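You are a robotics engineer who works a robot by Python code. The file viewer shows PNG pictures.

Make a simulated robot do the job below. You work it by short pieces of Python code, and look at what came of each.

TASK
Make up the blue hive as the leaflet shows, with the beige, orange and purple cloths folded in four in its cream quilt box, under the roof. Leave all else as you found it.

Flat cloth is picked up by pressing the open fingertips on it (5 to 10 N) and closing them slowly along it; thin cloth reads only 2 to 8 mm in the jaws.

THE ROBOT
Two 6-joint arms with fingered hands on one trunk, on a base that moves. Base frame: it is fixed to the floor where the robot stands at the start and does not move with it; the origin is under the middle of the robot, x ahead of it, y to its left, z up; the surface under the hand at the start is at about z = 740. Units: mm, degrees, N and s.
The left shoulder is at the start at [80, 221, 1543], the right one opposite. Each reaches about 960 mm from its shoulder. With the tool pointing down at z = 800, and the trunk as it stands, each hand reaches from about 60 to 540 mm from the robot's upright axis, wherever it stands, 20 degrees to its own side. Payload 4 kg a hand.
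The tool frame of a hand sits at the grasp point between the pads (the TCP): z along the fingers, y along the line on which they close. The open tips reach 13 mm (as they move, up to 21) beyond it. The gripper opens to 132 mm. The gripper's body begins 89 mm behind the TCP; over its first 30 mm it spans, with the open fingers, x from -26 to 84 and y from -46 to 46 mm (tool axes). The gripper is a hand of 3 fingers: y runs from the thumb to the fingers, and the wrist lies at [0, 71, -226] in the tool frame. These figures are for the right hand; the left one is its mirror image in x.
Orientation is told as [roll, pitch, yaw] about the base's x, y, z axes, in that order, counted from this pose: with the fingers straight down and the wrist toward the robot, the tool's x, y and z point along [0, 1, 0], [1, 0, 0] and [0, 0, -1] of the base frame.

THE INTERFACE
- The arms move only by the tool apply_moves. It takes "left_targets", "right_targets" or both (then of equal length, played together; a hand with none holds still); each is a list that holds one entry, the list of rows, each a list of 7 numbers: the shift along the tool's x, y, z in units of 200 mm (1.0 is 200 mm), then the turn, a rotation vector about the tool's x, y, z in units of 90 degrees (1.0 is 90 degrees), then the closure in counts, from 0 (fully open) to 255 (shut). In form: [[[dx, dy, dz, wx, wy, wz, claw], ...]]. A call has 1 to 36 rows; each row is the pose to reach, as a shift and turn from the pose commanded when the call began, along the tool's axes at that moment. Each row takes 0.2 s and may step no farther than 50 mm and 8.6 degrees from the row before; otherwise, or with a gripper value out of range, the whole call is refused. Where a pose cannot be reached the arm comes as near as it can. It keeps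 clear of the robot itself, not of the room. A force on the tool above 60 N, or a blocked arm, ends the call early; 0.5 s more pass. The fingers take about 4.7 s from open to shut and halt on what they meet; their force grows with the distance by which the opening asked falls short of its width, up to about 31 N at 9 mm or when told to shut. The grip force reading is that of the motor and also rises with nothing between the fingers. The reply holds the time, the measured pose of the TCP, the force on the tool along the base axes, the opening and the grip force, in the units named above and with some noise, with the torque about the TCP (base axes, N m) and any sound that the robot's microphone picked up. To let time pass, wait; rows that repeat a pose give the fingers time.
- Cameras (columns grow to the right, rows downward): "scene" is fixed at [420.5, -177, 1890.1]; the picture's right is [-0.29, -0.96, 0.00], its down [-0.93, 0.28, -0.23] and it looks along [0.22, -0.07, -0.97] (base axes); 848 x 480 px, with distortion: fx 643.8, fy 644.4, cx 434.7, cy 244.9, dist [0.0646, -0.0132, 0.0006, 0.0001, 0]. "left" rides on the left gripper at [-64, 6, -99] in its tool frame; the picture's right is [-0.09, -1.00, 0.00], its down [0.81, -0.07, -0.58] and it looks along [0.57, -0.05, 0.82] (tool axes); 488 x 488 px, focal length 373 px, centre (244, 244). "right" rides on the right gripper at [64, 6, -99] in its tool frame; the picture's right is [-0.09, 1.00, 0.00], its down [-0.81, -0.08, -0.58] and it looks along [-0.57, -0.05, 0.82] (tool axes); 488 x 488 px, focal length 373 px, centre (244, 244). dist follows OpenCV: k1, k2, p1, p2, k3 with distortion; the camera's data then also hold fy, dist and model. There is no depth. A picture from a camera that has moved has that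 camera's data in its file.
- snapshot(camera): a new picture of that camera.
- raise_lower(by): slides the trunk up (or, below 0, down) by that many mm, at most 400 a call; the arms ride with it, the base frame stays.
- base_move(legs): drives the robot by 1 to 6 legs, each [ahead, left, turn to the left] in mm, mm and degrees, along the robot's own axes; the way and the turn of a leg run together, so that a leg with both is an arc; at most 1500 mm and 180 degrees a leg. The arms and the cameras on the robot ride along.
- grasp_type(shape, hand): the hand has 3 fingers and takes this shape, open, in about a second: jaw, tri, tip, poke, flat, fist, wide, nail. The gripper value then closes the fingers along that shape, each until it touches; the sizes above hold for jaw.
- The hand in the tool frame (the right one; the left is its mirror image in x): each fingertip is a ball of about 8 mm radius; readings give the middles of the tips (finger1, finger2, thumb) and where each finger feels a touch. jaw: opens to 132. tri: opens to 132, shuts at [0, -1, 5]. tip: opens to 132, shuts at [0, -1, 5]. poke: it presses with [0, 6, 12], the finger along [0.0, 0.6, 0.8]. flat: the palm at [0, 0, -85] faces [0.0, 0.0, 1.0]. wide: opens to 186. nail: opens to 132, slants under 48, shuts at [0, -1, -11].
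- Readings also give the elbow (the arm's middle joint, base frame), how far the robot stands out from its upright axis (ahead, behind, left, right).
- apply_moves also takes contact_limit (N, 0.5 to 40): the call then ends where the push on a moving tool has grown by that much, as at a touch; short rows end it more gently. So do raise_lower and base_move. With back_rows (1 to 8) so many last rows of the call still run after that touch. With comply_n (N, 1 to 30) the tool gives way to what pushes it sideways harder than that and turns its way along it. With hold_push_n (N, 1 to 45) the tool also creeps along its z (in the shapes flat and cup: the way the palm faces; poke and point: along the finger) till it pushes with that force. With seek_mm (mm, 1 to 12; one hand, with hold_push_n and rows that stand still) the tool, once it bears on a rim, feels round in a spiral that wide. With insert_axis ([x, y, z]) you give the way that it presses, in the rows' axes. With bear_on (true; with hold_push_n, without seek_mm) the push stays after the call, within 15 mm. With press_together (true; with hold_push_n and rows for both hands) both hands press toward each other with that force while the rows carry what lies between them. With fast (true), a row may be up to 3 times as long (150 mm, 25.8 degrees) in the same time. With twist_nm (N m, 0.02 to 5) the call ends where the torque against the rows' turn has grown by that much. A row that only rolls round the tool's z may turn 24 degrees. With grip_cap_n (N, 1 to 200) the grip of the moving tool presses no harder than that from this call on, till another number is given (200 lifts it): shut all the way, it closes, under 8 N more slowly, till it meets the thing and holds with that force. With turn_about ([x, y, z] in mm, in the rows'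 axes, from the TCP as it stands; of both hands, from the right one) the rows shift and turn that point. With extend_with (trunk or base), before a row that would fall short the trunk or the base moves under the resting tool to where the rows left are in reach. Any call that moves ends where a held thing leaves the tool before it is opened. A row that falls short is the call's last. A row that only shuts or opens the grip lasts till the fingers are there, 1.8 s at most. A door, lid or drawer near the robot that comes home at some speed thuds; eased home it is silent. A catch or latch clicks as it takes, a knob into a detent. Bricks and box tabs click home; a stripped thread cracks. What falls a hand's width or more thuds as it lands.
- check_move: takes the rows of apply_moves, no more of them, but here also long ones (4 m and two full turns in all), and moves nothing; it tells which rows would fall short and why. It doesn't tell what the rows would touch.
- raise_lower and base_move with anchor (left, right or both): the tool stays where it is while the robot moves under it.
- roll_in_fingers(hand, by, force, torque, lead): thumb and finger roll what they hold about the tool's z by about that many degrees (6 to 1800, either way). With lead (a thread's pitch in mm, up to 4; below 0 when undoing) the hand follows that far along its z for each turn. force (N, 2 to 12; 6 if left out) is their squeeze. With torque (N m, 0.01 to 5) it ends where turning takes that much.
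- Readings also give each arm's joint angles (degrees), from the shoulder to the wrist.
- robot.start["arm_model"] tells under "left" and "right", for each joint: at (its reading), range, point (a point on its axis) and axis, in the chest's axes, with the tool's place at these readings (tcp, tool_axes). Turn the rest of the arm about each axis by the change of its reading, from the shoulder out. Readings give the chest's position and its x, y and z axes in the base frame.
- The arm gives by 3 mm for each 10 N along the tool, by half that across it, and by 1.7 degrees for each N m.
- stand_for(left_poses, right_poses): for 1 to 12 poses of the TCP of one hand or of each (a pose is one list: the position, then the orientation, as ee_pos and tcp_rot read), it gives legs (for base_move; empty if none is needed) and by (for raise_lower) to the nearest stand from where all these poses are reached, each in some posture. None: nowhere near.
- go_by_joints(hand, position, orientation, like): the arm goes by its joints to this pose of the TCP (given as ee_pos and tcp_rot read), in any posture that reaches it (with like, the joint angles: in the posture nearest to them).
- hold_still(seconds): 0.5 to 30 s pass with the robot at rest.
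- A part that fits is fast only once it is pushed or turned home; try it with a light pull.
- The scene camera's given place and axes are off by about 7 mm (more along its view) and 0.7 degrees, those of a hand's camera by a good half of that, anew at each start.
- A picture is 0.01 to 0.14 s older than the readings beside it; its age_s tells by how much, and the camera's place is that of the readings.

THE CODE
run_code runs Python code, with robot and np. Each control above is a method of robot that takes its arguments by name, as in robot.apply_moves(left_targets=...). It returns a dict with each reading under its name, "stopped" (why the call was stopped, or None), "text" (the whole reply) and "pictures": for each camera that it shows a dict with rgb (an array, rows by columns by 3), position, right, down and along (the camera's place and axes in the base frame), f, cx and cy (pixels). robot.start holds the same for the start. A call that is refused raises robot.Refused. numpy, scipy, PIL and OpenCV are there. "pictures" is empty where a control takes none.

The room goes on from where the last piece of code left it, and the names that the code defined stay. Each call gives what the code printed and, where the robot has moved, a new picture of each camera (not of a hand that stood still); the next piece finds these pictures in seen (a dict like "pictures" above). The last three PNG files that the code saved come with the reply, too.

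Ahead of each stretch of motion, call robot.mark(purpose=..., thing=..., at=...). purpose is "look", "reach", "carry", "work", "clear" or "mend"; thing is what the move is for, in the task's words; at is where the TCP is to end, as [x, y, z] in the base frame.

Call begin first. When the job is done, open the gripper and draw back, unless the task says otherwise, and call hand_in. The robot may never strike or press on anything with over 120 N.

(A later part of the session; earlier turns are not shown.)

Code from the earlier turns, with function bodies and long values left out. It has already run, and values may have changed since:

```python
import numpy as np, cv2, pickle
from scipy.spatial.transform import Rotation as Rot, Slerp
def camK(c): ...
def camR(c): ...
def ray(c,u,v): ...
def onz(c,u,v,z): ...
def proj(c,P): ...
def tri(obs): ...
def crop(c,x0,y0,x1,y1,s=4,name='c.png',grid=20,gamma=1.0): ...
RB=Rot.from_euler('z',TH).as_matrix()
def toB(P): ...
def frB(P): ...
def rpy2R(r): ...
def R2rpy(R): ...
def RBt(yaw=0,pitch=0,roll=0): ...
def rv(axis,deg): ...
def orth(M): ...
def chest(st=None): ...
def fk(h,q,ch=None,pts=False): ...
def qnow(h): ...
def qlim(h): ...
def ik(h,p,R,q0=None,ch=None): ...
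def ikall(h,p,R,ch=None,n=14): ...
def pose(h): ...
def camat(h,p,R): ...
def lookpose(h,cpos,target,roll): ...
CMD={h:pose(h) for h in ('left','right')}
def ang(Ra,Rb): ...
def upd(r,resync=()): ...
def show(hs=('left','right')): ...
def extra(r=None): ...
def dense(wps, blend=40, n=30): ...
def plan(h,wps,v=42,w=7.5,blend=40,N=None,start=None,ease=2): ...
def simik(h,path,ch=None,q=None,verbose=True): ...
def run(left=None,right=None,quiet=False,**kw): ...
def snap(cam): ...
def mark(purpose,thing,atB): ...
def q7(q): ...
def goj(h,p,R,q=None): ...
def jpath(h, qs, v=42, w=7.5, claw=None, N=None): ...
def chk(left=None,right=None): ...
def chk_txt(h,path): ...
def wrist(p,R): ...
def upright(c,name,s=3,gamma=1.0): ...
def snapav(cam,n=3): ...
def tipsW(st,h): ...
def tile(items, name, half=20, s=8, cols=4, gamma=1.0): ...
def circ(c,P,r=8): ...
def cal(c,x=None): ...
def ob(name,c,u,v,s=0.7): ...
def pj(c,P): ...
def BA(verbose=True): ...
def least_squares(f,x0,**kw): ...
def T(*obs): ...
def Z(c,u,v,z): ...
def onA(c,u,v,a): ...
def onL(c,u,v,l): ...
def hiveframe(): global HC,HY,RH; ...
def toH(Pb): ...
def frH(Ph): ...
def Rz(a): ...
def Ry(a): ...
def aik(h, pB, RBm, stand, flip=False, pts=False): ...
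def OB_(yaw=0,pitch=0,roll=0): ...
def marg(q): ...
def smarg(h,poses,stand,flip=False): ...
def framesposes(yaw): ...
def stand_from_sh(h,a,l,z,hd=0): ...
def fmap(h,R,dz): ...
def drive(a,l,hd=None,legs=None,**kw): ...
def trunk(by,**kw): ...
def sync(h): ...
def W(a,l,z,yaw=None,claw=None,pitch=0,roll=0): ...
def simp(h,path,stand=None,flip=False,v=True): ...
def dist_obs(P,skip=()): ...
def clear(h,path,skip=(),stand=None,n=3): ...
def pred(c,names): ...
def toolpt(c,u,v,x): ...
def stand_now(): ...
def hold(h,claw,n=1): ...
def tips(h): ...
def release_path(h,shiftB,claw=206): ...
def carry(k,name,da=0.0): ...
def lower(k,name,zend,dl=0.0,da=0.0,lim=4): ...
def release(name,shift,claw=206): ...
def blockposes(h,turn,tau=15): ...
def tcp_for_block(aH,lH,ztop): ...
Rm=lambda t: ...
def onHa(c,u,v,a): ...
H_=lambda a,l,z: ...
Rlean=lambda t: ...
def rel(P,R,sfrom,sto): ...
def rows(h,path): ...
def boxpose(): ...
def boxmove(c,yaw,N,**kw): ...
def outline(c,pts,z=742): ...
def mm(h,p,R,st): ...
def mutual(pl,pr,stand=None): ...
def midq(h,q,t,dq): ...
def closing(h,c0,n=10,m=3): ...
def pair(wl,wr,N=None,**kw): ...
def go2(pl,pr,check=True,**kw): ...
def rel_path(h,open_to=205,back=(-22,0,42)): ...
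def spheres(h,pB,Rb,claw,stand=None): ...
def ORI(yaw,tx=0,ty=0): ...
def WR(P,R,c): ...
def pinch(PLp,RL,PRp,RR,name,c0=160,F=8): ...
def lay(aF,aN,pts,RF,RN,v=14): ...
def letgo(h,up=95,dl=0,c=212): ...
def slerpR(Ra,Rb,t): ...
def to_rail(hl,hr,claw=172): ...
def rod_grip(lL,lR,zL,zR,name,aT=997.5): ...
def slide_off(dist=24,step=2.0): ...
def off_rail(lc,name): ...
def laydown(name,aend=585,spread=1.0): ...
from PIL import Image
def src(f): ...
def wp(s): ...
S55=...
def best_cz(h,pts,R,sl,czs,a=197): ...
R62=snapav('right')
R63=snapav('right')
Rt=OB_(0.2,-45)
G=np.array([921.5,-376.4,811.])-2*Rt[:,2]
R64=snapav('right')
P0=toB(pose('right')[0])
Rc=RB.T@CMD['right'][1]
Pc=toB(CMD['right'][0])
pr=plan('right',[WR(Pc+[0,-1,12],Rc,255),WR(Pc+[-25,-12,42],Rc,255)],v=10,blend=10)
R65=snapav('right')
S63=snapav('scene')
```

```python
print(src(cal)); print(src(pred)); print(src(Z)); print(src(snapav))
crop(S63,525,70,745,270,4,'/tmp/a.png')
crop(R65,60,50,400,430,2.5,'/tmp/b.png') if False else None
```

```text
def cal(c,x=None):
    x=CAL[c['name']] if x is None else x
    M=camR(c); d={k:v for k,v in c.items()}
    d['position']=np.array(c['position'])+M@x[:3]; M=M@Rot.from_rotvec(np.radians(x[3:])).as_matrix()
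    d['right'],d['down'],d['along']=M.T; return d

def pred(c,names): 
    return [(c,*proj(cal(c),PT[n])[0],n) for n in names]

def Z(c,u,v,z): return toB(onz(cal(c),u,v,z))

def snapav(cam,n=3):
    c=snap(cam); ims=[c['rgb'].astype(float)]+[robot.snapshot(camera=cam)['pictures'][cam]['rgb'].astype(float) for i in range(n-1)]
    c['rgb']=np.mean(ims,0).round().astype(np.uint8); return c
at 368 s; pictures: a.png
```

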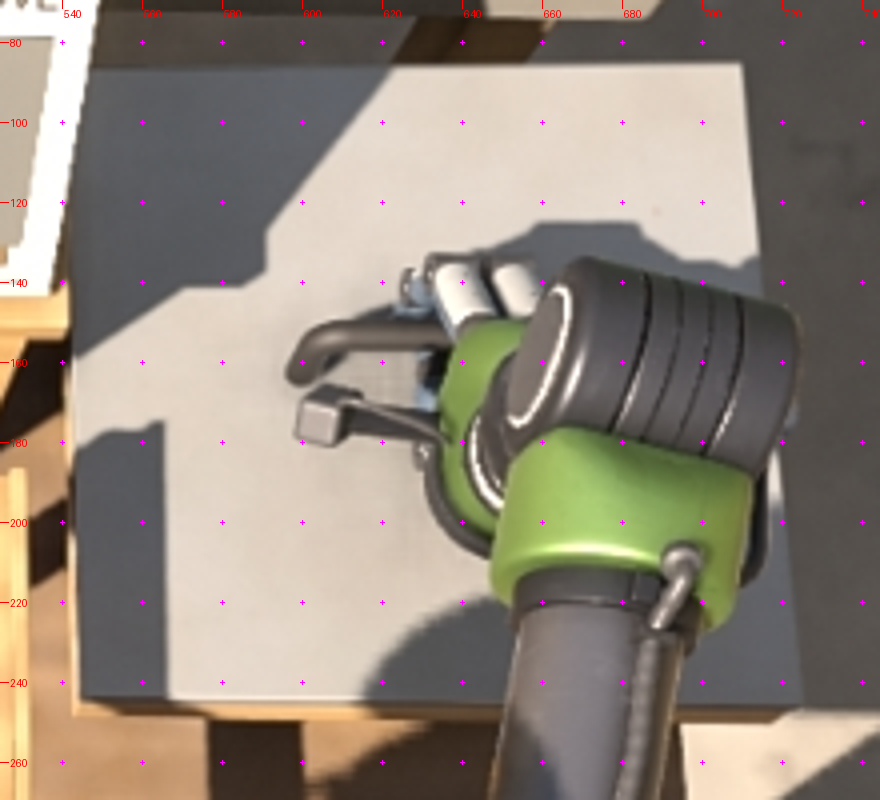

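```python
from scipy.optimize import least_squares
from scipy.ndimage import map_coordinates, gaussian_filter
from PIL import ImageDraw
def PJ(c,PB):
    PB=np.atleast_2d(PB); cc=cal(c)
    return np.array([proj(cc,frB(p))[0] for p in PB])
HA,HL=147.5,148.0
def roofT(x):  # centre of top, rpy deg
    return np.array(x[:3]),Rot.from_euler('xyz',x[3:6],degrees=True).as_matrix()
EDG={'far':([HA,-HL,0],[HA,HL,0]),'near':([-HA,-HL,0],[-HA,HL,0]),'right':([-HA,-HL,0],[HA,-HL,0]),'left':([-HA,HL,0],[HA,HL,0])}
def overlay(c,x,name,box=None,s=3):
    p,R=roofT(x); im=Image.fromarray(c['rgb']); box=box or (0,0,im.width,im.height)
    im=im.crop(box).resize((int((box[2]-box[0])*s),int((box[3]-box[1])*s)),Image.BICUBIC); d=ImageDraw.Draw(im)
    def dots(P,col):
        for u,v in PJ(c,P):
            X,Y=(u-box[0]+.5)*s,(v-box[1]+.5)*s; d.ellipse([X-1.2,Y-1.2,X+1.2,Y+1.2],fill=col)
    for a,b in EDG.values():
        dots([p+R@(np.array(a)*(1-t)+np.array(b)*t) for t in np.linspace(0,1,25)],'red')
    dots([p+R@np.array([0,y,38.6]) for y in np.linspace(-38,38,9)]+[p+R@np.array([0,y,z]) for y in (-50.4,50.4) for z in (0,10,20)],'yellow')
    im.save(name)
x0=[922.0,-376.4,772.4,0,0,0.1]
overlay(S55,x0,'/tmp/a.png',(520,65,715,250),4); overlay(R64,x0,'/tmp/b.png',None,2)
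```

```text
at 368 s; pictures: a.png, b.png
```

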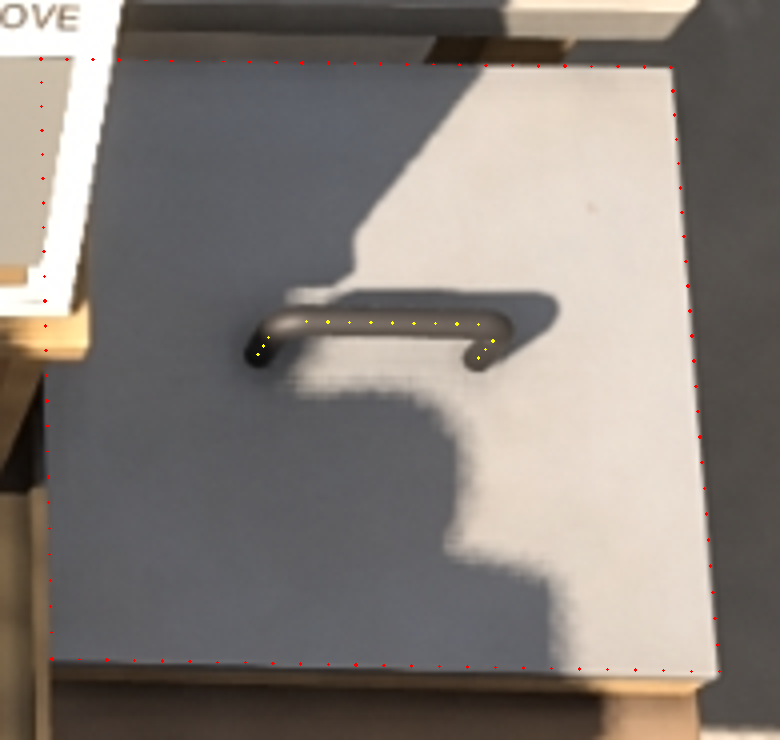

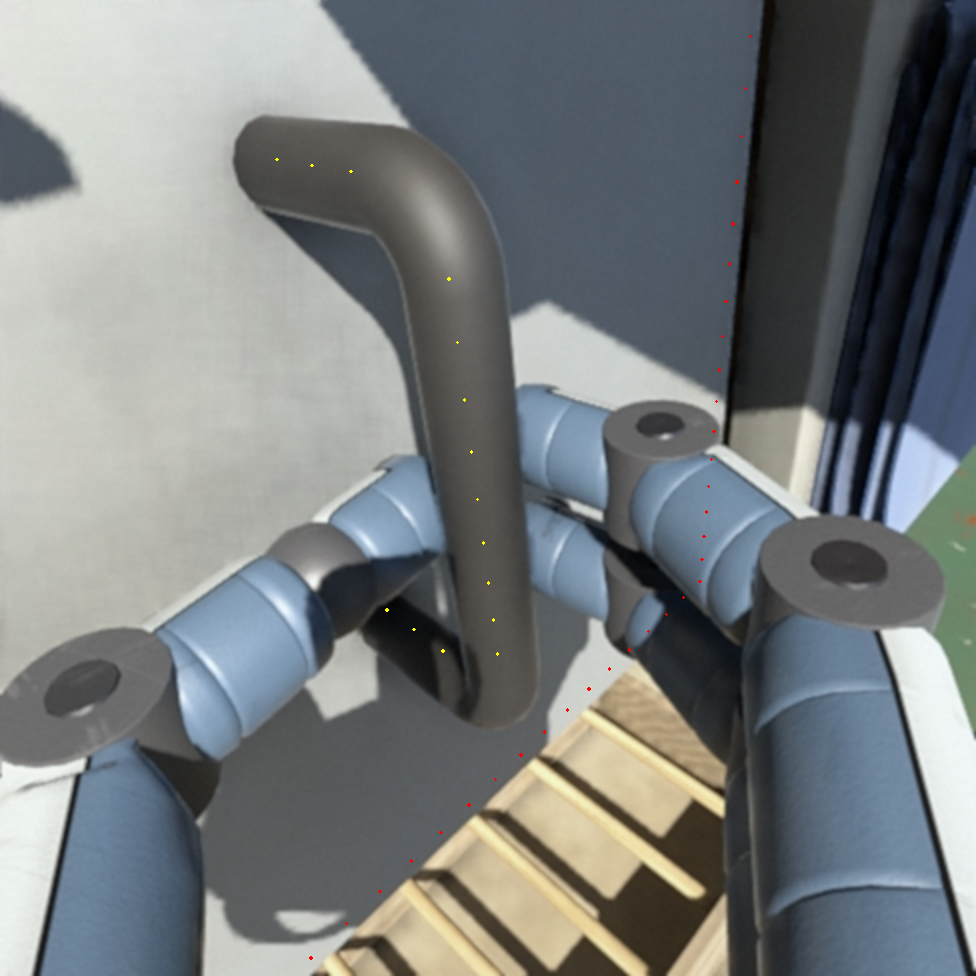

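```python
def edge_pts(c,p,q,n=8,rng=3.0):
    # refine points on the strongest colour edge near the pixel segment p-q
    im=[gaussian_filter(c['rgb'][...,k].astype(float),0.7) for k in range(3)]
    p=np.array(p,float); q=np.array(q,float); t=(q-p)/np.linalg.norm(q-p); nn=np.array([-t[1],t[0]]); out=[]
    ss=np.arange(-rng,rng+.01,.1)
    for f in np.linspace(0,1,n):
        o=p+(q-p)*f; g=0
        for k in range(3):
            pr_=np.mean([map_coordinates(im[k],[(o[1]+d*t[1])+ss*nn[1],(o[0]+d*t[0])+ss*nn[0]],order=3,mode='nearest') for d in (-1.5,0,1.5)],0)
            g=g+np.gradient(pr_)**2
        out.append(o+ss[np.argmax(g)]*nn)
    return np.array(out)
MOD=dict(EDG); MOD['bar']=([0,-40,38.6],[0,40,38.6]); MOD['legL']=([0,50.4,0],[0,50.4,25]); MOD['legR']=([0,-50.4,0],[0,-50.4,25])
def fitroof(obs,x0,prior=None,v=True):
    def res(x):
        p,R=roofT(x); r=[]
        for c,k,pts,w in obs:
            a,b=MOD[k]; P=np.array([p+R@(np.array(a)*(1-t)+np.array(b)*t) for t in np.linspace(0,1,7)]); U=PJ(c,P)
            for u in pts:
                i=np.argmin([np.linalg.norm((U[j]+U[j+1])/2-u) for j in range(6)]); d=U[i+1]-U[i]; d/=np.linalg.norm(d)
                r.append(w*((u-U[i])@np.array([-d[1],d[0]])))
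        if prior is not None: r+=list(prior(x))
        return np.array(r)
    s=least_squares(res,x0,loss='soft_l1',f_scale=.5); 
    if v: print('fit',np.round(s.x,2),'rms',np.sqrt(np.mean(s.fun**2)).round(2),'sd',np.sqrt(np.diag(np.linalg.pinv(s.jac.T@s.jac))).round(2)*0.5)
    return s.x
def midl(c,p1,q1,p2,q2,n=5): return (edge_pts(c,p1,q1,n)+edge_pts(c,p2,q2,n))/2
obsS=[(S63,'far',edge_pts(S63,(640,85.6),(705,85.2)),1),(S63,'far',edge_pts(S63,(552,86.5),(600,86),5),.5),(S63,'right',edge_pts(S63,(710,90),(714,130)),1),(S63,'right',edge_pts(S63,(722,215),(724.5,243),4,1.5),.3),
      (S63,'near',edge_pts(S63,(570,244.3),(610,244.8),6,1.5),1),(S63,'near',edge_pts(S63,(700,246),(718,246.2),4,1.5),.5),(S63,'left',edge_pts(S63,(543,190),(544.3,238),6,1.5),1)]
x1=fitroof(obsS,[890,-388,818,0,0,0])
overlay(R65,x1,'/tmp/b.png',None,2); overlay(S63,x1,'/tmp/a.png',(525,70,745,270),4)
```

```text
fit [ 880.5 -387.5  831.7   -3.2    1.4   -0.1] rms 0.31 sd [1.6 1.3 4.5 0.5 0.6 0.1]
at 368 s; pictures: b.png, a.png
```

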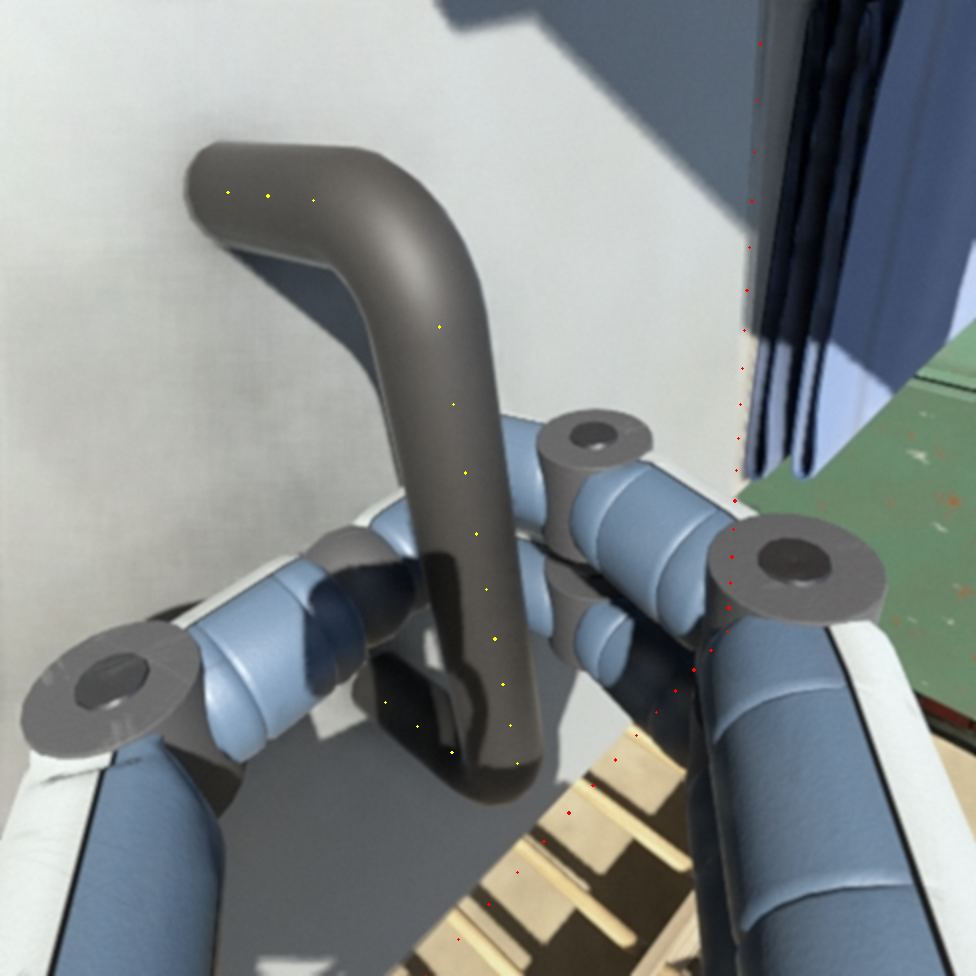

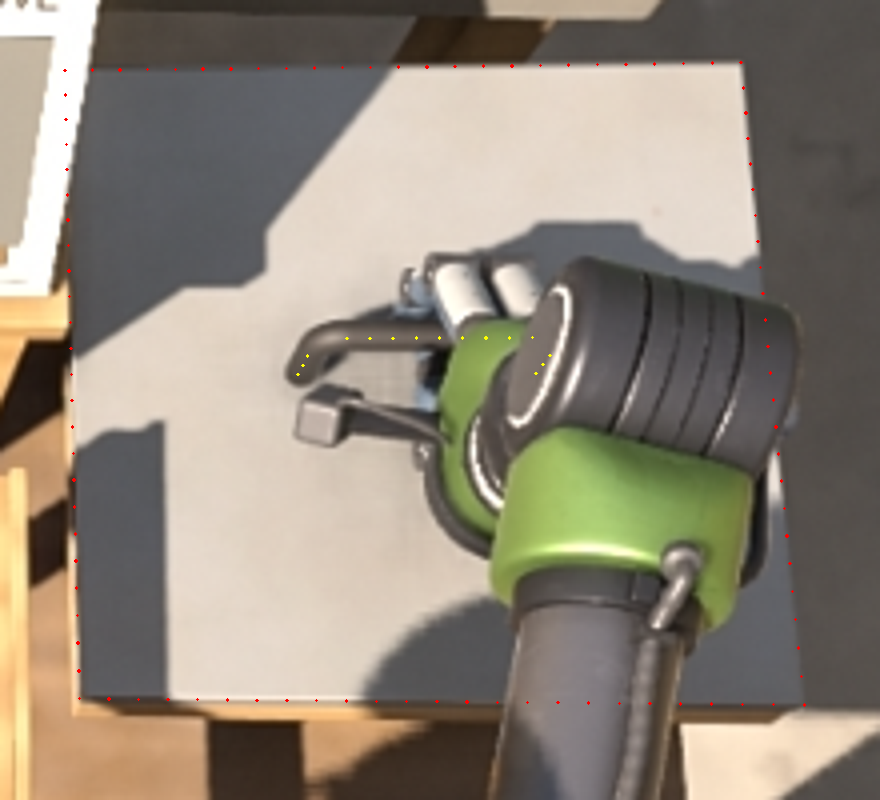

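```python
obsR=[(R65,'bar',midl(R65,(190,180),(206,250),(245,175),(254,245)),.5),(R65,'right',edge_pts(R65,(305,377),(200,482),8,6),.4),(R65,'far',edge_pts(R65,(376,20),(372,110),6,5),.4),(R65,'legL',midl(R65,(115,71),(165,73),(118,125),(160,133),4),.5)]
x1=fitroof(obsS+obsR,x1)
P1=toB(pose('right')[0]); R1=RB.T@pose('right')[1]
pr_,Rr_=roofT(x1); print('roof in tool',R1.T@(pr_-P1),'bar in tool',R1.T@(pr_+Rr_@[0,0,38.6]-P1))
print('shelf corner',[np.round(Z(S55,542,145,z),0) for z in (935,948)],[np.round(Z(S55,542,153,z),0) for z in (925,935)],'leaflet',Z(S55,538,143,950))
overlay(R65,x1,'/tmp/b.png',None,2)
```

```text
fit [ 882.6 -388.9  827.2   -2.5    0.7   -0.3] rms 0.48 sd [0.4 0.2 0.5 0.1 0.1 0.1]
roof in tool [  1.8 -27.8   9.1] bar in tool [  3.5  -0.2 -17.9]
shelf corner [array([ 867., -219.,  935.]), array([ 861., -217.,  948.])] [array([ 858., -221.,  925.]), array([ 854., -219.,  935.])] leaflet [ 863.8 -210.5  950. ]
at 368 s; pictures: b.png
```

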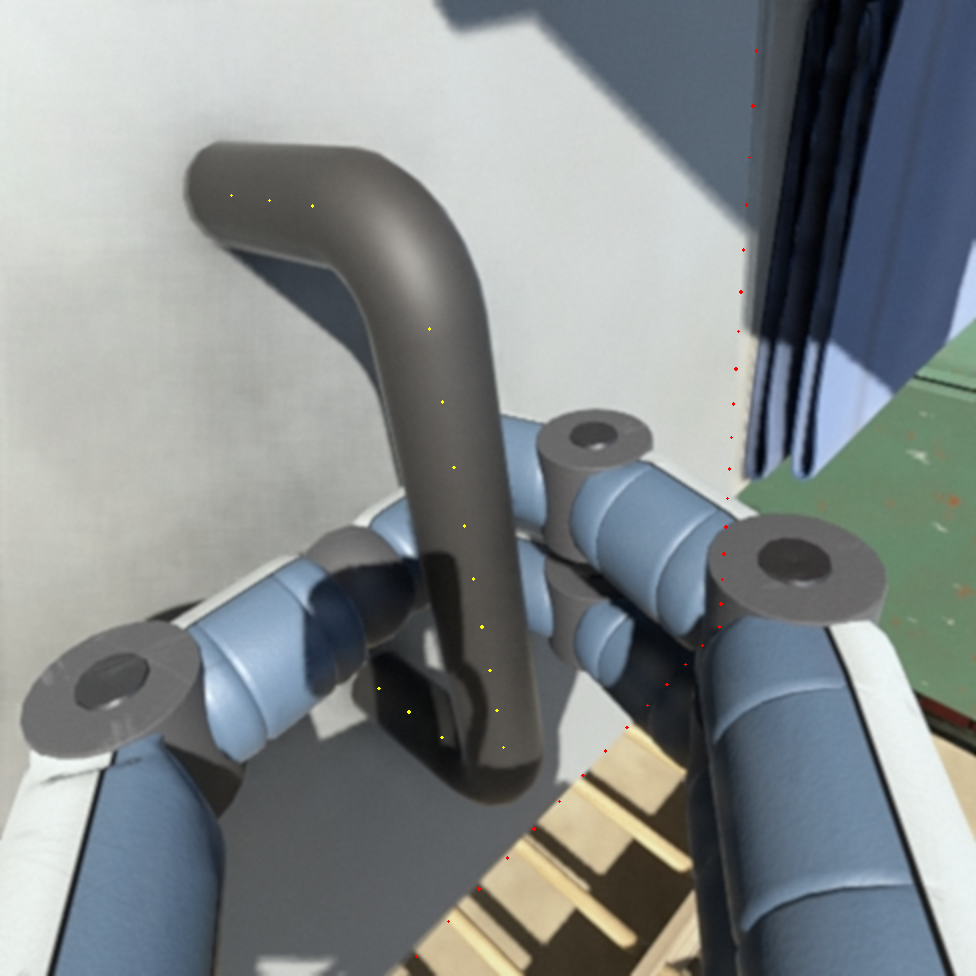

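```python
crop(S63,115,150,355,370,4,'/tmp/a.png')
E={'farO':edge_pts(S63,(150,160),(255,160.7),8,2),'farI':edge_pts(S63,(160,168.5),(315,169.5),8,2),'leftO':edge_pts(S63,(143.5,168),(124,335),8,2),'leftI':edge_pts(S63,(151,175),(133,330),8,2),
   'nearI':edge_pts(S63,(140,337),(305,336),8,2),'nearO':edge_pts(S63,(135,346.5),(320,347),8,2),'rightO':edge_pts(S63,(330.5,170),(330,335),8,2),'rightI':edge_pts(S63,(321,175),(316,330),8,2)}
for k,v in E.items():
    P=np.array([Z(S63,u,w,991) for u,w in v]); Hh=np.array([toH(p) for p in P]) if False else None
    d=(P[:,:2]-np.array(HC[:2]))@np.array([[np.cos(np.radians(HY)),-np.sin(np.radians(HY))],[np.sin(np.radians(HY)),np.cos(np.radians(HY))]])
    print(k,np.round(d[:,0 if k[:3] in('far','nea') else 1],1))
```

```text
farO [134.4 134.3 133.9 134.  133.9 133.9 134.1 134. ]
farI [117.9 121.2 121.4 121.6 121.9 122.  122.1 122.2]
leftO [134.1 134.2 133.8 133.8 133.9 134.  133.4 133. ]
leftI [121.9 122.1 121.9 122.  121.9 122.2 121.6 122. ]
nearI [-122.5 -122.3 -122.3 -121.9 -122.  -121.9 -121.9 -121.8]
nearO [-137.3 -136.8 -138.  -134.1 -137.8 -138.8 -139.1 -139. ]
rightO [-134.2 -134.6 -134.4 -135.7 -142.6 -142.6 -142.7 -142.8]
rightI [-121.8 -121.9 -121.8 -121.8 -121.9 -122.5 -121.6 -122.1]
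at 368 s; pictures: a.png
```

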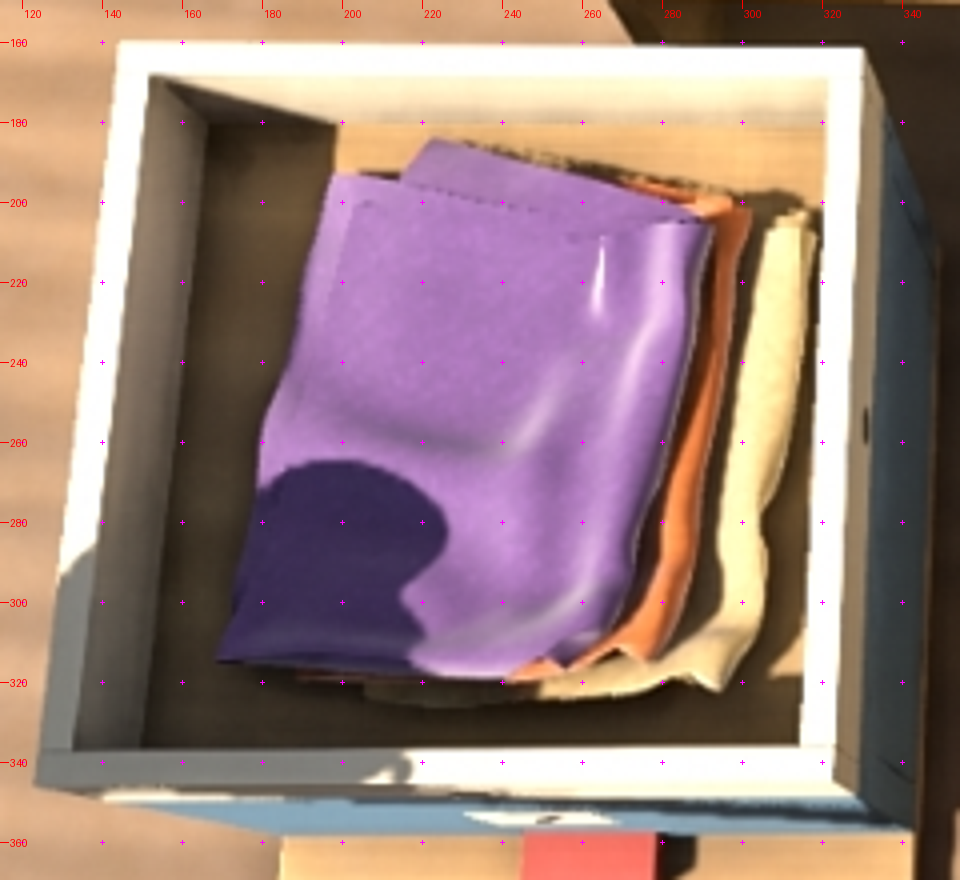

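```python
def hand_for(xr,ctr,frac=1.0):
    # hand pose that puts the roof (now at pose xr) level at ctr with the hive's yaw
    Pn=toB(pose('right')[0]); Rn=RB.T@pose('right')[1]; p,R=roofT(xr)
    D=Rz(np.radians(HY))@R.T; Rh=D@Rn
    return np.array(ctr)-Rh@(Rn.T@(p-Pn)),Rh
PH,RH=hand_for(x1,[HC[0],HC[1],1043]); print(PH,Rot.from_matrix(RH@OB_(0,0).T).as_euler('xyz',degrees=True))
s2=list(stand_now()); s2[3]+=135
st0=(frB(P1+[0,0,135]),RB@R1,255)
wps=[WR([770,-398,992],slerpR(R1,RH,.5),255),WR([684,-385,1000],RH,255),WR([684,-200,1040],RH,255),WR([685,-70,1072],RH,255),WR([686,120,1074],RH,255),WR(PH,RH,255)]
pr=plan('right',wps,v=30,blend=70,start=st0,ease=3); print(len(pr))
simp('right',pr,stand=s2)
# roof corner clearances
off=R1.T@(roofT(x1)[0]-P1); Rrel=R1.T@roofT(x1)[1]; worst={}
for p,R,c in pr:
    pB=toB(p); Rb=RB.T@R
    for a in np.linspace(-148,148,9):
        for l in np.linspace(-148,148,9):
            for z in (0,-32):
                for k,d in dist_obs(pB+Rb@(off+Rrel@[a,l,z]),('roof','handle')).items(): worst[k]=min(worst.get(k,1e9),d)
print({k:round(v) for k,v in worst.items()})
lp=[(CMD['left'][0]+[0,0,135],CMD['left'][1],190)]*len(pr); mutual(lp,pr,s2)
```

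```text
[ 686.4  232.1 1069.2] [  3.6 -45.6  -1.8]
31
right n 31 margin 12.4 jump 6.0 min [ -58.5  -14.7   66.    -3.5 -102.6  -22.6] max [ 23.4  30.2 116.7   4.3 -83.6  58.6]
{'bench': 180, 'hive': 20, 'rack': 36, 'rod': 216, 'post1': 231, 'post2': 569, 'table2': 169, 'leaf': 17}
mutual 120 (30, 'fore', 'wrist')
at 368 s; pictures: none, as the robot has not moved
```

```python
mark('carry','roof',PH)
trunk(135)
pr=plan('right',wps,v=30,blend=70,ease=3)
t=robot.check_move(right_targets=[rows('right',pr)])['text']; print(t[:400])
if t.startswith('every'):
    run(right=pr); tips('right')
    R66=snapav('right'); S64=snapav('scene')
```

```text
>> right_touch: [-, -, [-0.4, -3.9, -7.5]]
left B [ 545.7  590.1 1082.7] rpyB [  0.1 -49.8  55.9] F_B [-0.1  3.1 -1.3] T_B [-0.2, -0.12, -0.16] w 33.1 gf 0.0 q [ 57.7  -1.5 110.6   0.5 -99.3  -2.4] err [ 0.7  1.2 -2. ] 0.2
right B [ 894.9 -390.8  988.1] rpyB [  0.  -45.   -0.5] F_B [-0.2  1.6 -8.5] T_B [-0.16, -0.12, -0.06] w 13.7 gf 30.7 q [ 14.8  20.8  67.7   1.2 -83.5 -13.6] err [0. 0. 0.] 0.0
t 370.0 stopped None base [184.1, -107.1, -16.7] chest z 1582.7
every row is in reach
right fingertips at the last pose, as now bent (base frame): [[727.0, 25.0, 1070.0], [720.0, 2.0, 1069.0], [719.0, 15.0, 1068.0]]
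  >> right_touch: [-, -, [0.3, -3.4, -7.7]]
  >> right joints allow a turn about the tool's z of: [100.0, -240.0]
right B [ 686.8  233.8 1068.7] rpyB [  3.4 -45.9  -1.5] F_B [ 0.2  1.1 -7.8] T_B [-0.1, -0.03, -0.01] w 13.9 gf 30.7 q [-58.9  29.8  66.8  -3.9 -91.3  58.6] err [ 0.4  1.6 -0.5] 0.3
t 376.9 stopped None base [184.1, -107.1, -16.7] chest z 1582.8
right tips [[12.1, -0.3, -1.0], [-12.2, 0.6, -1.2], [-0.2, -4.3, -3.3]] [[685.7, 245.8, 1069.7], [686.6, 221.5, 1069.5], [681.5, 233.5, 1067.9]]
at 377 s; pictures: scene, right, left
```

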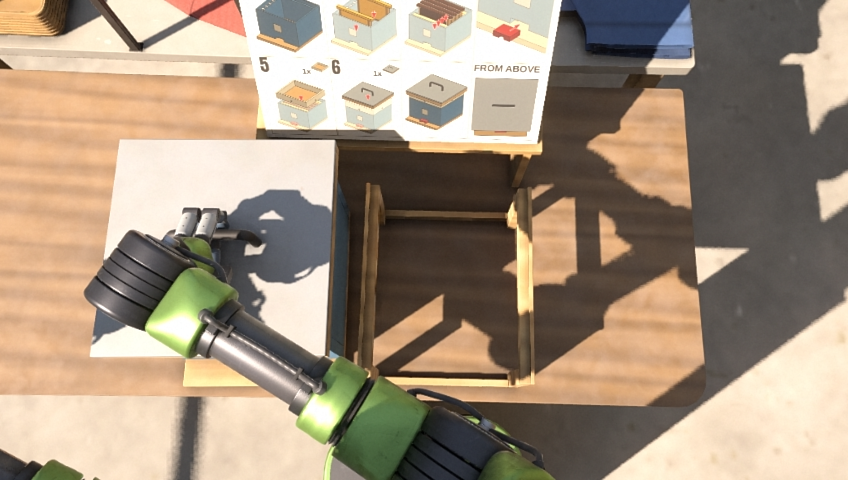

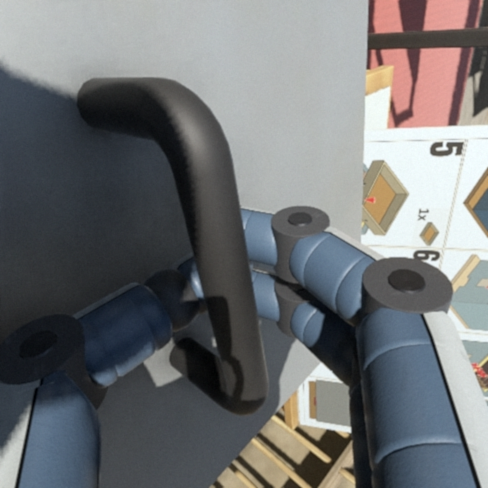

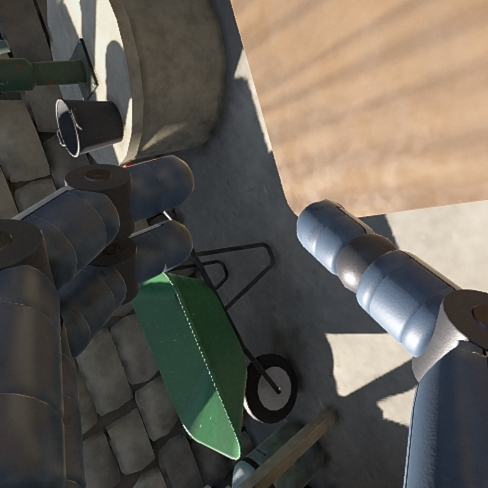

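```python
def obs_scene(c,x,rng=2.5,segs=None):
    p,R=roofT(x); o=[]
    segs=segs or {'far':[(.08,.92)],'near':[(.68,.97),(.03,.12)],'right':[(.1,.9)],'left':[(.55,.95),(.02,.08)]}
    for k,L_ in segs.items():
        a,b=MOD[k]
        for t0,t1 in L_:
            U=PJ(c,[p+R@(np.array(a)*(1-t)+np.array(b)*t) for t in np.linspace(t0,t1,max(3,int((t1-t0)*12)))])
            pts=[edge_pts(c,U[i],U[i]+(U[-1]-U[0])*.001,1,rng)[0] for i in range(len(U))]
            o.append((c,k,np.array(pts),1))
    return o
oS=[(S64,'far',edge_pts(S64,(128,140),(250,140),8,2),1),(S64,'far',edge_pts(S64,(270,140),(328,140.5),5,2),1),(S64,'left',edge_pts(S64,(118,147),(105,245),8,2.5),1),(S64,'left',edge_pts(S64,(94,325),(90.5,351),4,2.5),1),
    (S64,'near',edge_pts(S64,(97,356),(170,356),6,2),1),(S64,'near',edge_pts(S64,(302,356),(320,356),3,2),1),(S64,'right',edge_pts(S64,(335,148),(326.5,348),10,2),1)]
x2=fitroof(oS,[673,235,1043,0,0,1])
oR=[(R66,'bar',midl(R66,(184,180),(199,245),(236,175),(246,245)),.5),(R66,'far',edge_pts(R66,(368,10),(362,210),8,5),.4),(R66,'right',edge_pts(R66,(298,390),(215,482),8,6),.4)]
x2b=fitroof(oS+oR,x2)
overlay(S64,x2b,'/tmp/a.png',(80,125,360,375),3.5); overlay(R66,x2b,'/tmp/b.png',None,2)
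```

```text
fit [ 669.4  234.4 1047.6   -2.7    0.2    1. ] rms 0.19 sd [0.3 0.3 1.  0.2 0.2 0.1]
fit [ 670.4  235.1 1044.9   -2.2    0.3    1.1] rms 0.66 sd [0.2 0.2 0.3 0.1 0.1 0.1]
at 377 s; pictures: a.png, b.png
```

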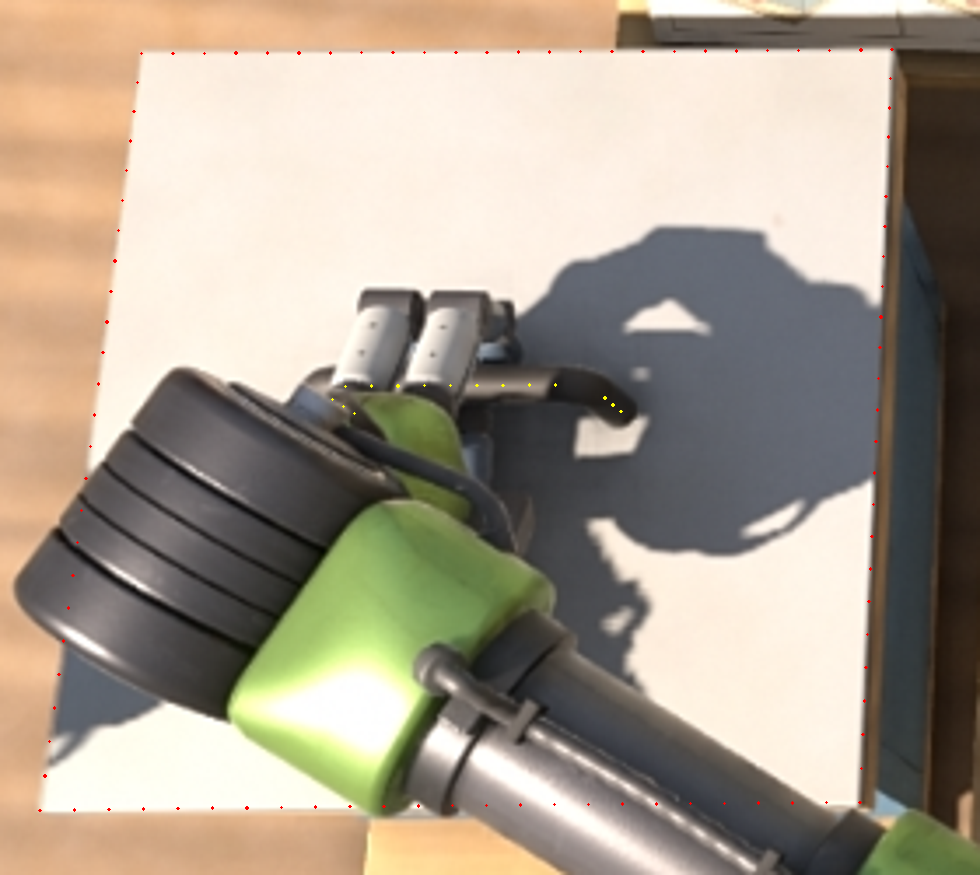

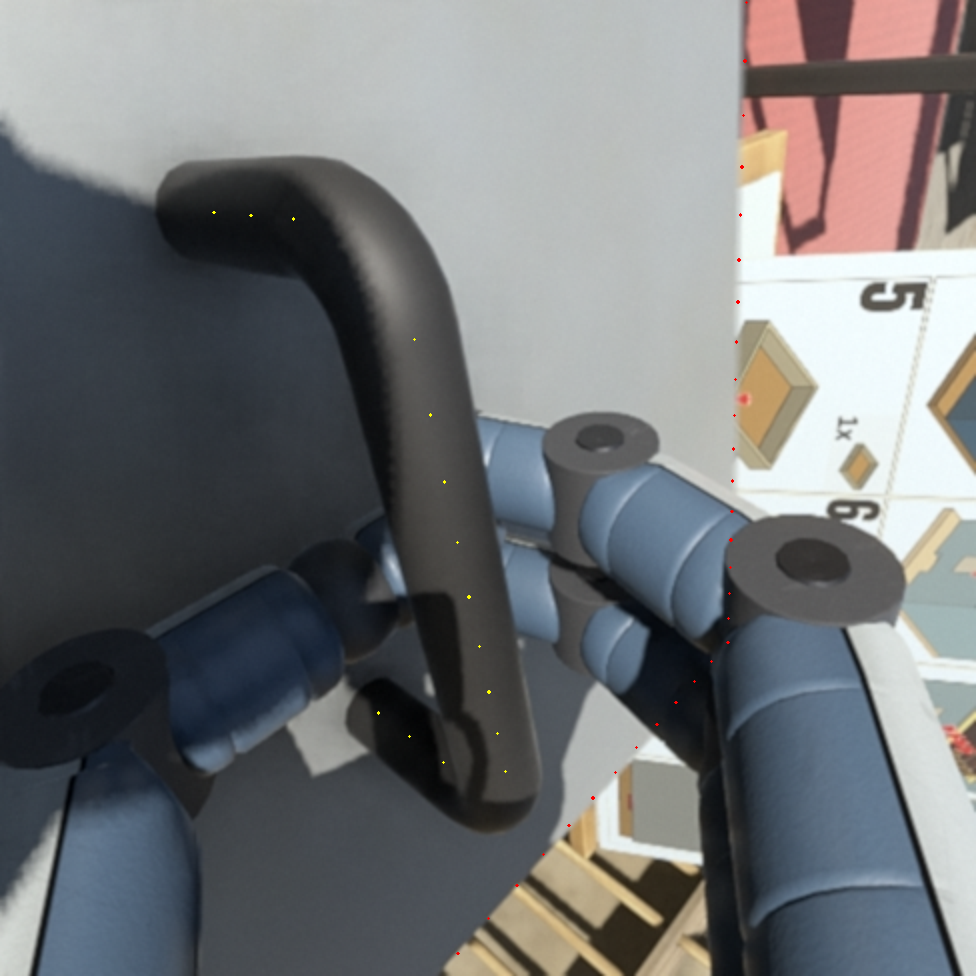

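```python
sync('right'); Pc=toB(CMD['right'][0]); Rc=RB.T@CMD['right'][1]; print(Pc)
d=np.array([3.3,1.0,0])
mark('carry','roof',Pc+d+[0,0,-45])
pr=[WR(Pc+d*min(1,(i+1)/2)+[0,0,-z],Rc,255) for i,z in enumerate([2,6,11,16,20,24,28,32,35,38,40,42,44,46,48,50,52])]
r=run(right=pr,contact_limit=5.5); tips('right')
R67=snapav('right'); S65=snapav('scene')
```

```text
[ 686.8  233.8 1068.7]
resync right
  >> right_touch: [-, -, [-0.9, -27.3, 7.2]]
  >> right joints allow a turn about the tool's z of: [100.0, -70.0]
  >> stopped in row 17 (right hand): the force on the tool changed by as much as was asked; the commanded pose now lies on the row's line, as far along as the tool got
right B [ 690.6  235.8 1024.8] rpyB [  3.7 -45.7  -1.6] F_B [0.8 0.7 4.3] T_B [-0.16, 0.07, -0.04] w 19.4 gf 2.8 q [-58.6  31.2  57.1  -3.7 -82.9  58.8] err [0. 0. 0.] 0.0
t 381.5 stopped stopped in row 17 (right hand): the force on the tool changed by as much as was asked; the commanded pose now lies on the row's line, as far along as the tool got base [184.1, -107.1, -16.7] chest z 1582.8
right tips [[12.4, 8.9, 4.9], [-12.1, 9.3, 4.7], [0.4, -21.4, 1.4]] [[700.1, 248.3, 1028.3], [700.7, 223.8, 1027.6], [676.6, 236.7, 1008.5]]
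at 382 s; pictures: scene, right
```

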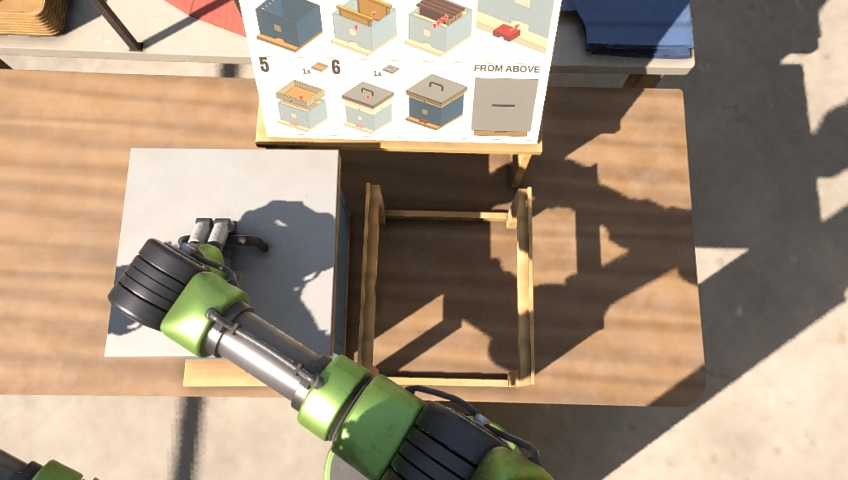

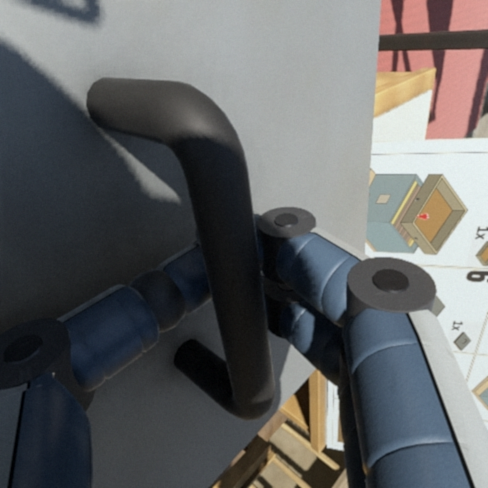

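```python
xg=[HC[0],HC[1],1001,0,0,HY]
x3=fitroof(obs_scene(S65,xg,segs={'far':[(.08,.92)],'near':[(.65,.97),(.03,.12)],'right':[(.1,.9)],'left':[(.55,.95),(.02,.08)]}),xg)
overlay(S65,x3,'/tmp/a.png',(90,135,360,375),3.5); overlay(R67,x3,'/tmp/b.png',None,2)
```

```text
fit [ 672.9  236.4 1005.8   -0.5    0.2    1.1] rms 0.61 sd [0.5 0.4 1.4 0.3 0.4 0.1]
at 382 s; pictures: a.png, b.png
```

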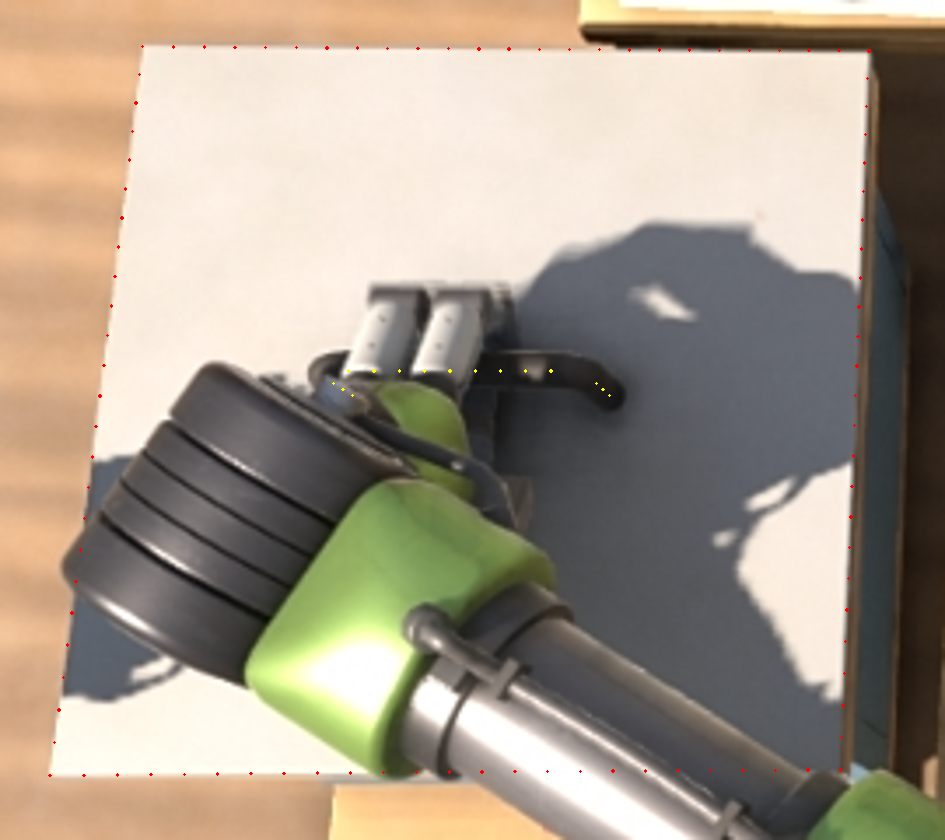

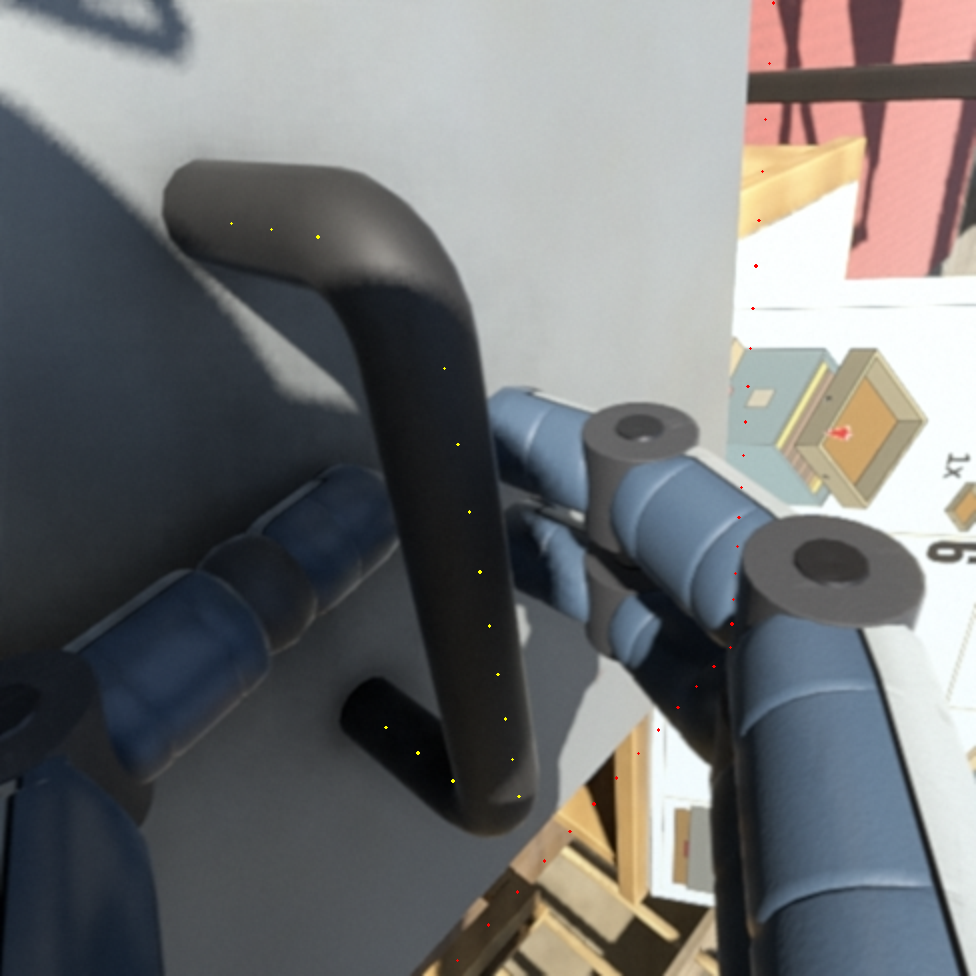

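```python
Pc=toB(pose('right')[0]); Rc=RB.T@pose('right')[1]; zt=Rc[:,2]; sync('right')
mark('clear','roof',(560,-130,1120))
pa=[WR(Pc,Rc,224),WR(Pc-3*zt,Rc,212),WR(Pc-6*zt,Rc,204),WR(Pc-6*zt,Rc,199),WR(Pc-13*zt,Rc,197),WR(Pc-24*zt,Rc,195),WR(Pc-38*zt,Rc,193)]
pb=plan('right',[WR(Pc-75*zt,Rc,175),WR([590,90,1110],OB_(-10,-54),100),WR([570,-170,1085],OB_(0,-56),0)],start=pa[-1],v=32,blend=60,ease=2)
pr=pa+pb; print(len(pr)); simp('right',pr)
pl=[(CMD['left'][0],CMD['left'][1],int(c)) for c in np.linspace(190,0,len(pr))]
t=robot.check_move(right_targets=[rows('right',pr)])['text']; print(t[:300])
if t.startswith('every'):
    run(left=pl,right=pr)
    R68=snapav('right'); S66=snapav('scene',5); L44=snapav('left')
```

```text
23
right n 23 margin 8.9 jump 8.0 min [ -64.5  -34.    56.4  -14.1 -106.1   33.8] max [-33.3  31.5 133.5  -3.5 -82.7  69.6]
every row is in reach
right fingertips at the last pose, as now bent (base frame): [[489.0, -323.0, 1078.0], [481.0, -346.0, 1078.0], [481.0, -333.0, 1077.0]]
  >> left joints allow a turn about the tool's z of: [330.0, -330.0]
  >> right joints allow a turn about the tool's z of: [110.0, -220.0]
left B [ 545.3  591.1 1083.5] rpyB [  0.  -49.8  55.9] F_B [ 0.3  3.6 -0.8] T_B [-0.31, -0.05, -0.15] w 132.0 gf 0.1 q [ 57.4  -1.4 110.5   0.4 -99.4  -2.2] err [ 0.3  2.2 -1.2] 0.2
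right B [ 567.1 -171.7 1081.1] rpyB [ -0.  -56.   -0.2] F_B [-0.2  1.7  0.7] T_B [-0.11, 0.12, -0.06] w 131.5 gf 0.0 q [-34.9 -34.7 133.2  -9.4 -85.4  35.6] err [-2.9 -1.7 -3.9] 0.2
t 388.8 stopped None base [184.1, -107.1, -16.7] chest z 1582.8
at 389 s; pictures: scene, right, left
```

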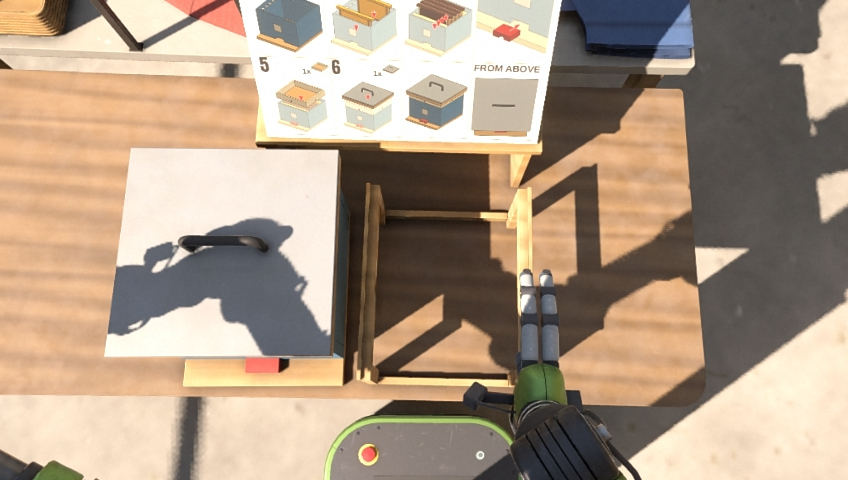

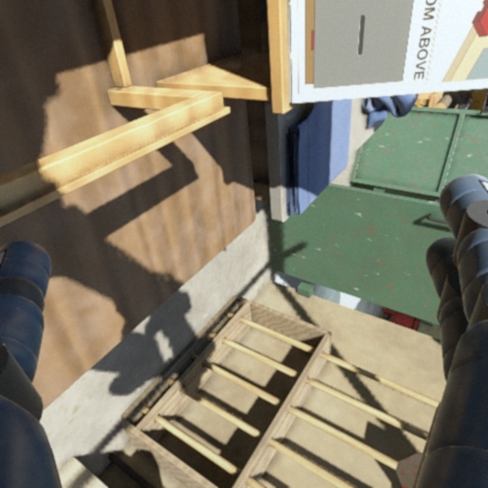

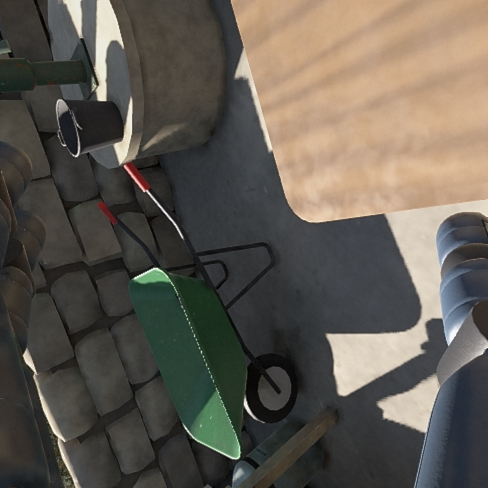

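```python
x4=fitroof(obs_scene(S66,xg,segs={k:[(.06,.94)] for k in EDG}),xg)
# same fit on the roof as it lay on the bench, to see the method's bias in height
xr=fitroof(obs_scene(S55,x0,rng=1.5,segs={'far':[(.05,.8)],'near':[(.06,.94)],'right':[(.06,.94)],'left':[(.05,.4)]}),x0)
print('handle feet',Z(S66,184.5,243,1001),Z(S66,264,246,1001))
s0=robot.start['pictures']['scene']['rgb']
Image.fromarray(np.vstack([s0,S66['rgb']]).astype(np.uint8)).save('/tmp/a.png')
crop(S66,90,135,370,395,3.5,'/tmp/b.png',grid=False) if False else overlay(S66,x4,'/tmp/b.png',(90,135,370,395),3.5)
```

```text
fit [ 672.2  236.4 1006.    -0.6   -0.3    0.9] rms 0.61 sd [0.3 0.4 1.3 0.3 0.3 0.1]
fit [ 919.1 -374.6  776.8    0.2   -0.3   -0. ] rms 0.13 sd [1.1 0.9 2.8 0.4 0.3 0.1]
handle feet [ 679.3  297.  1001. ] [ 677.3  187.1 1001. ]
at 389 s; pictures: a.png, b.png
```

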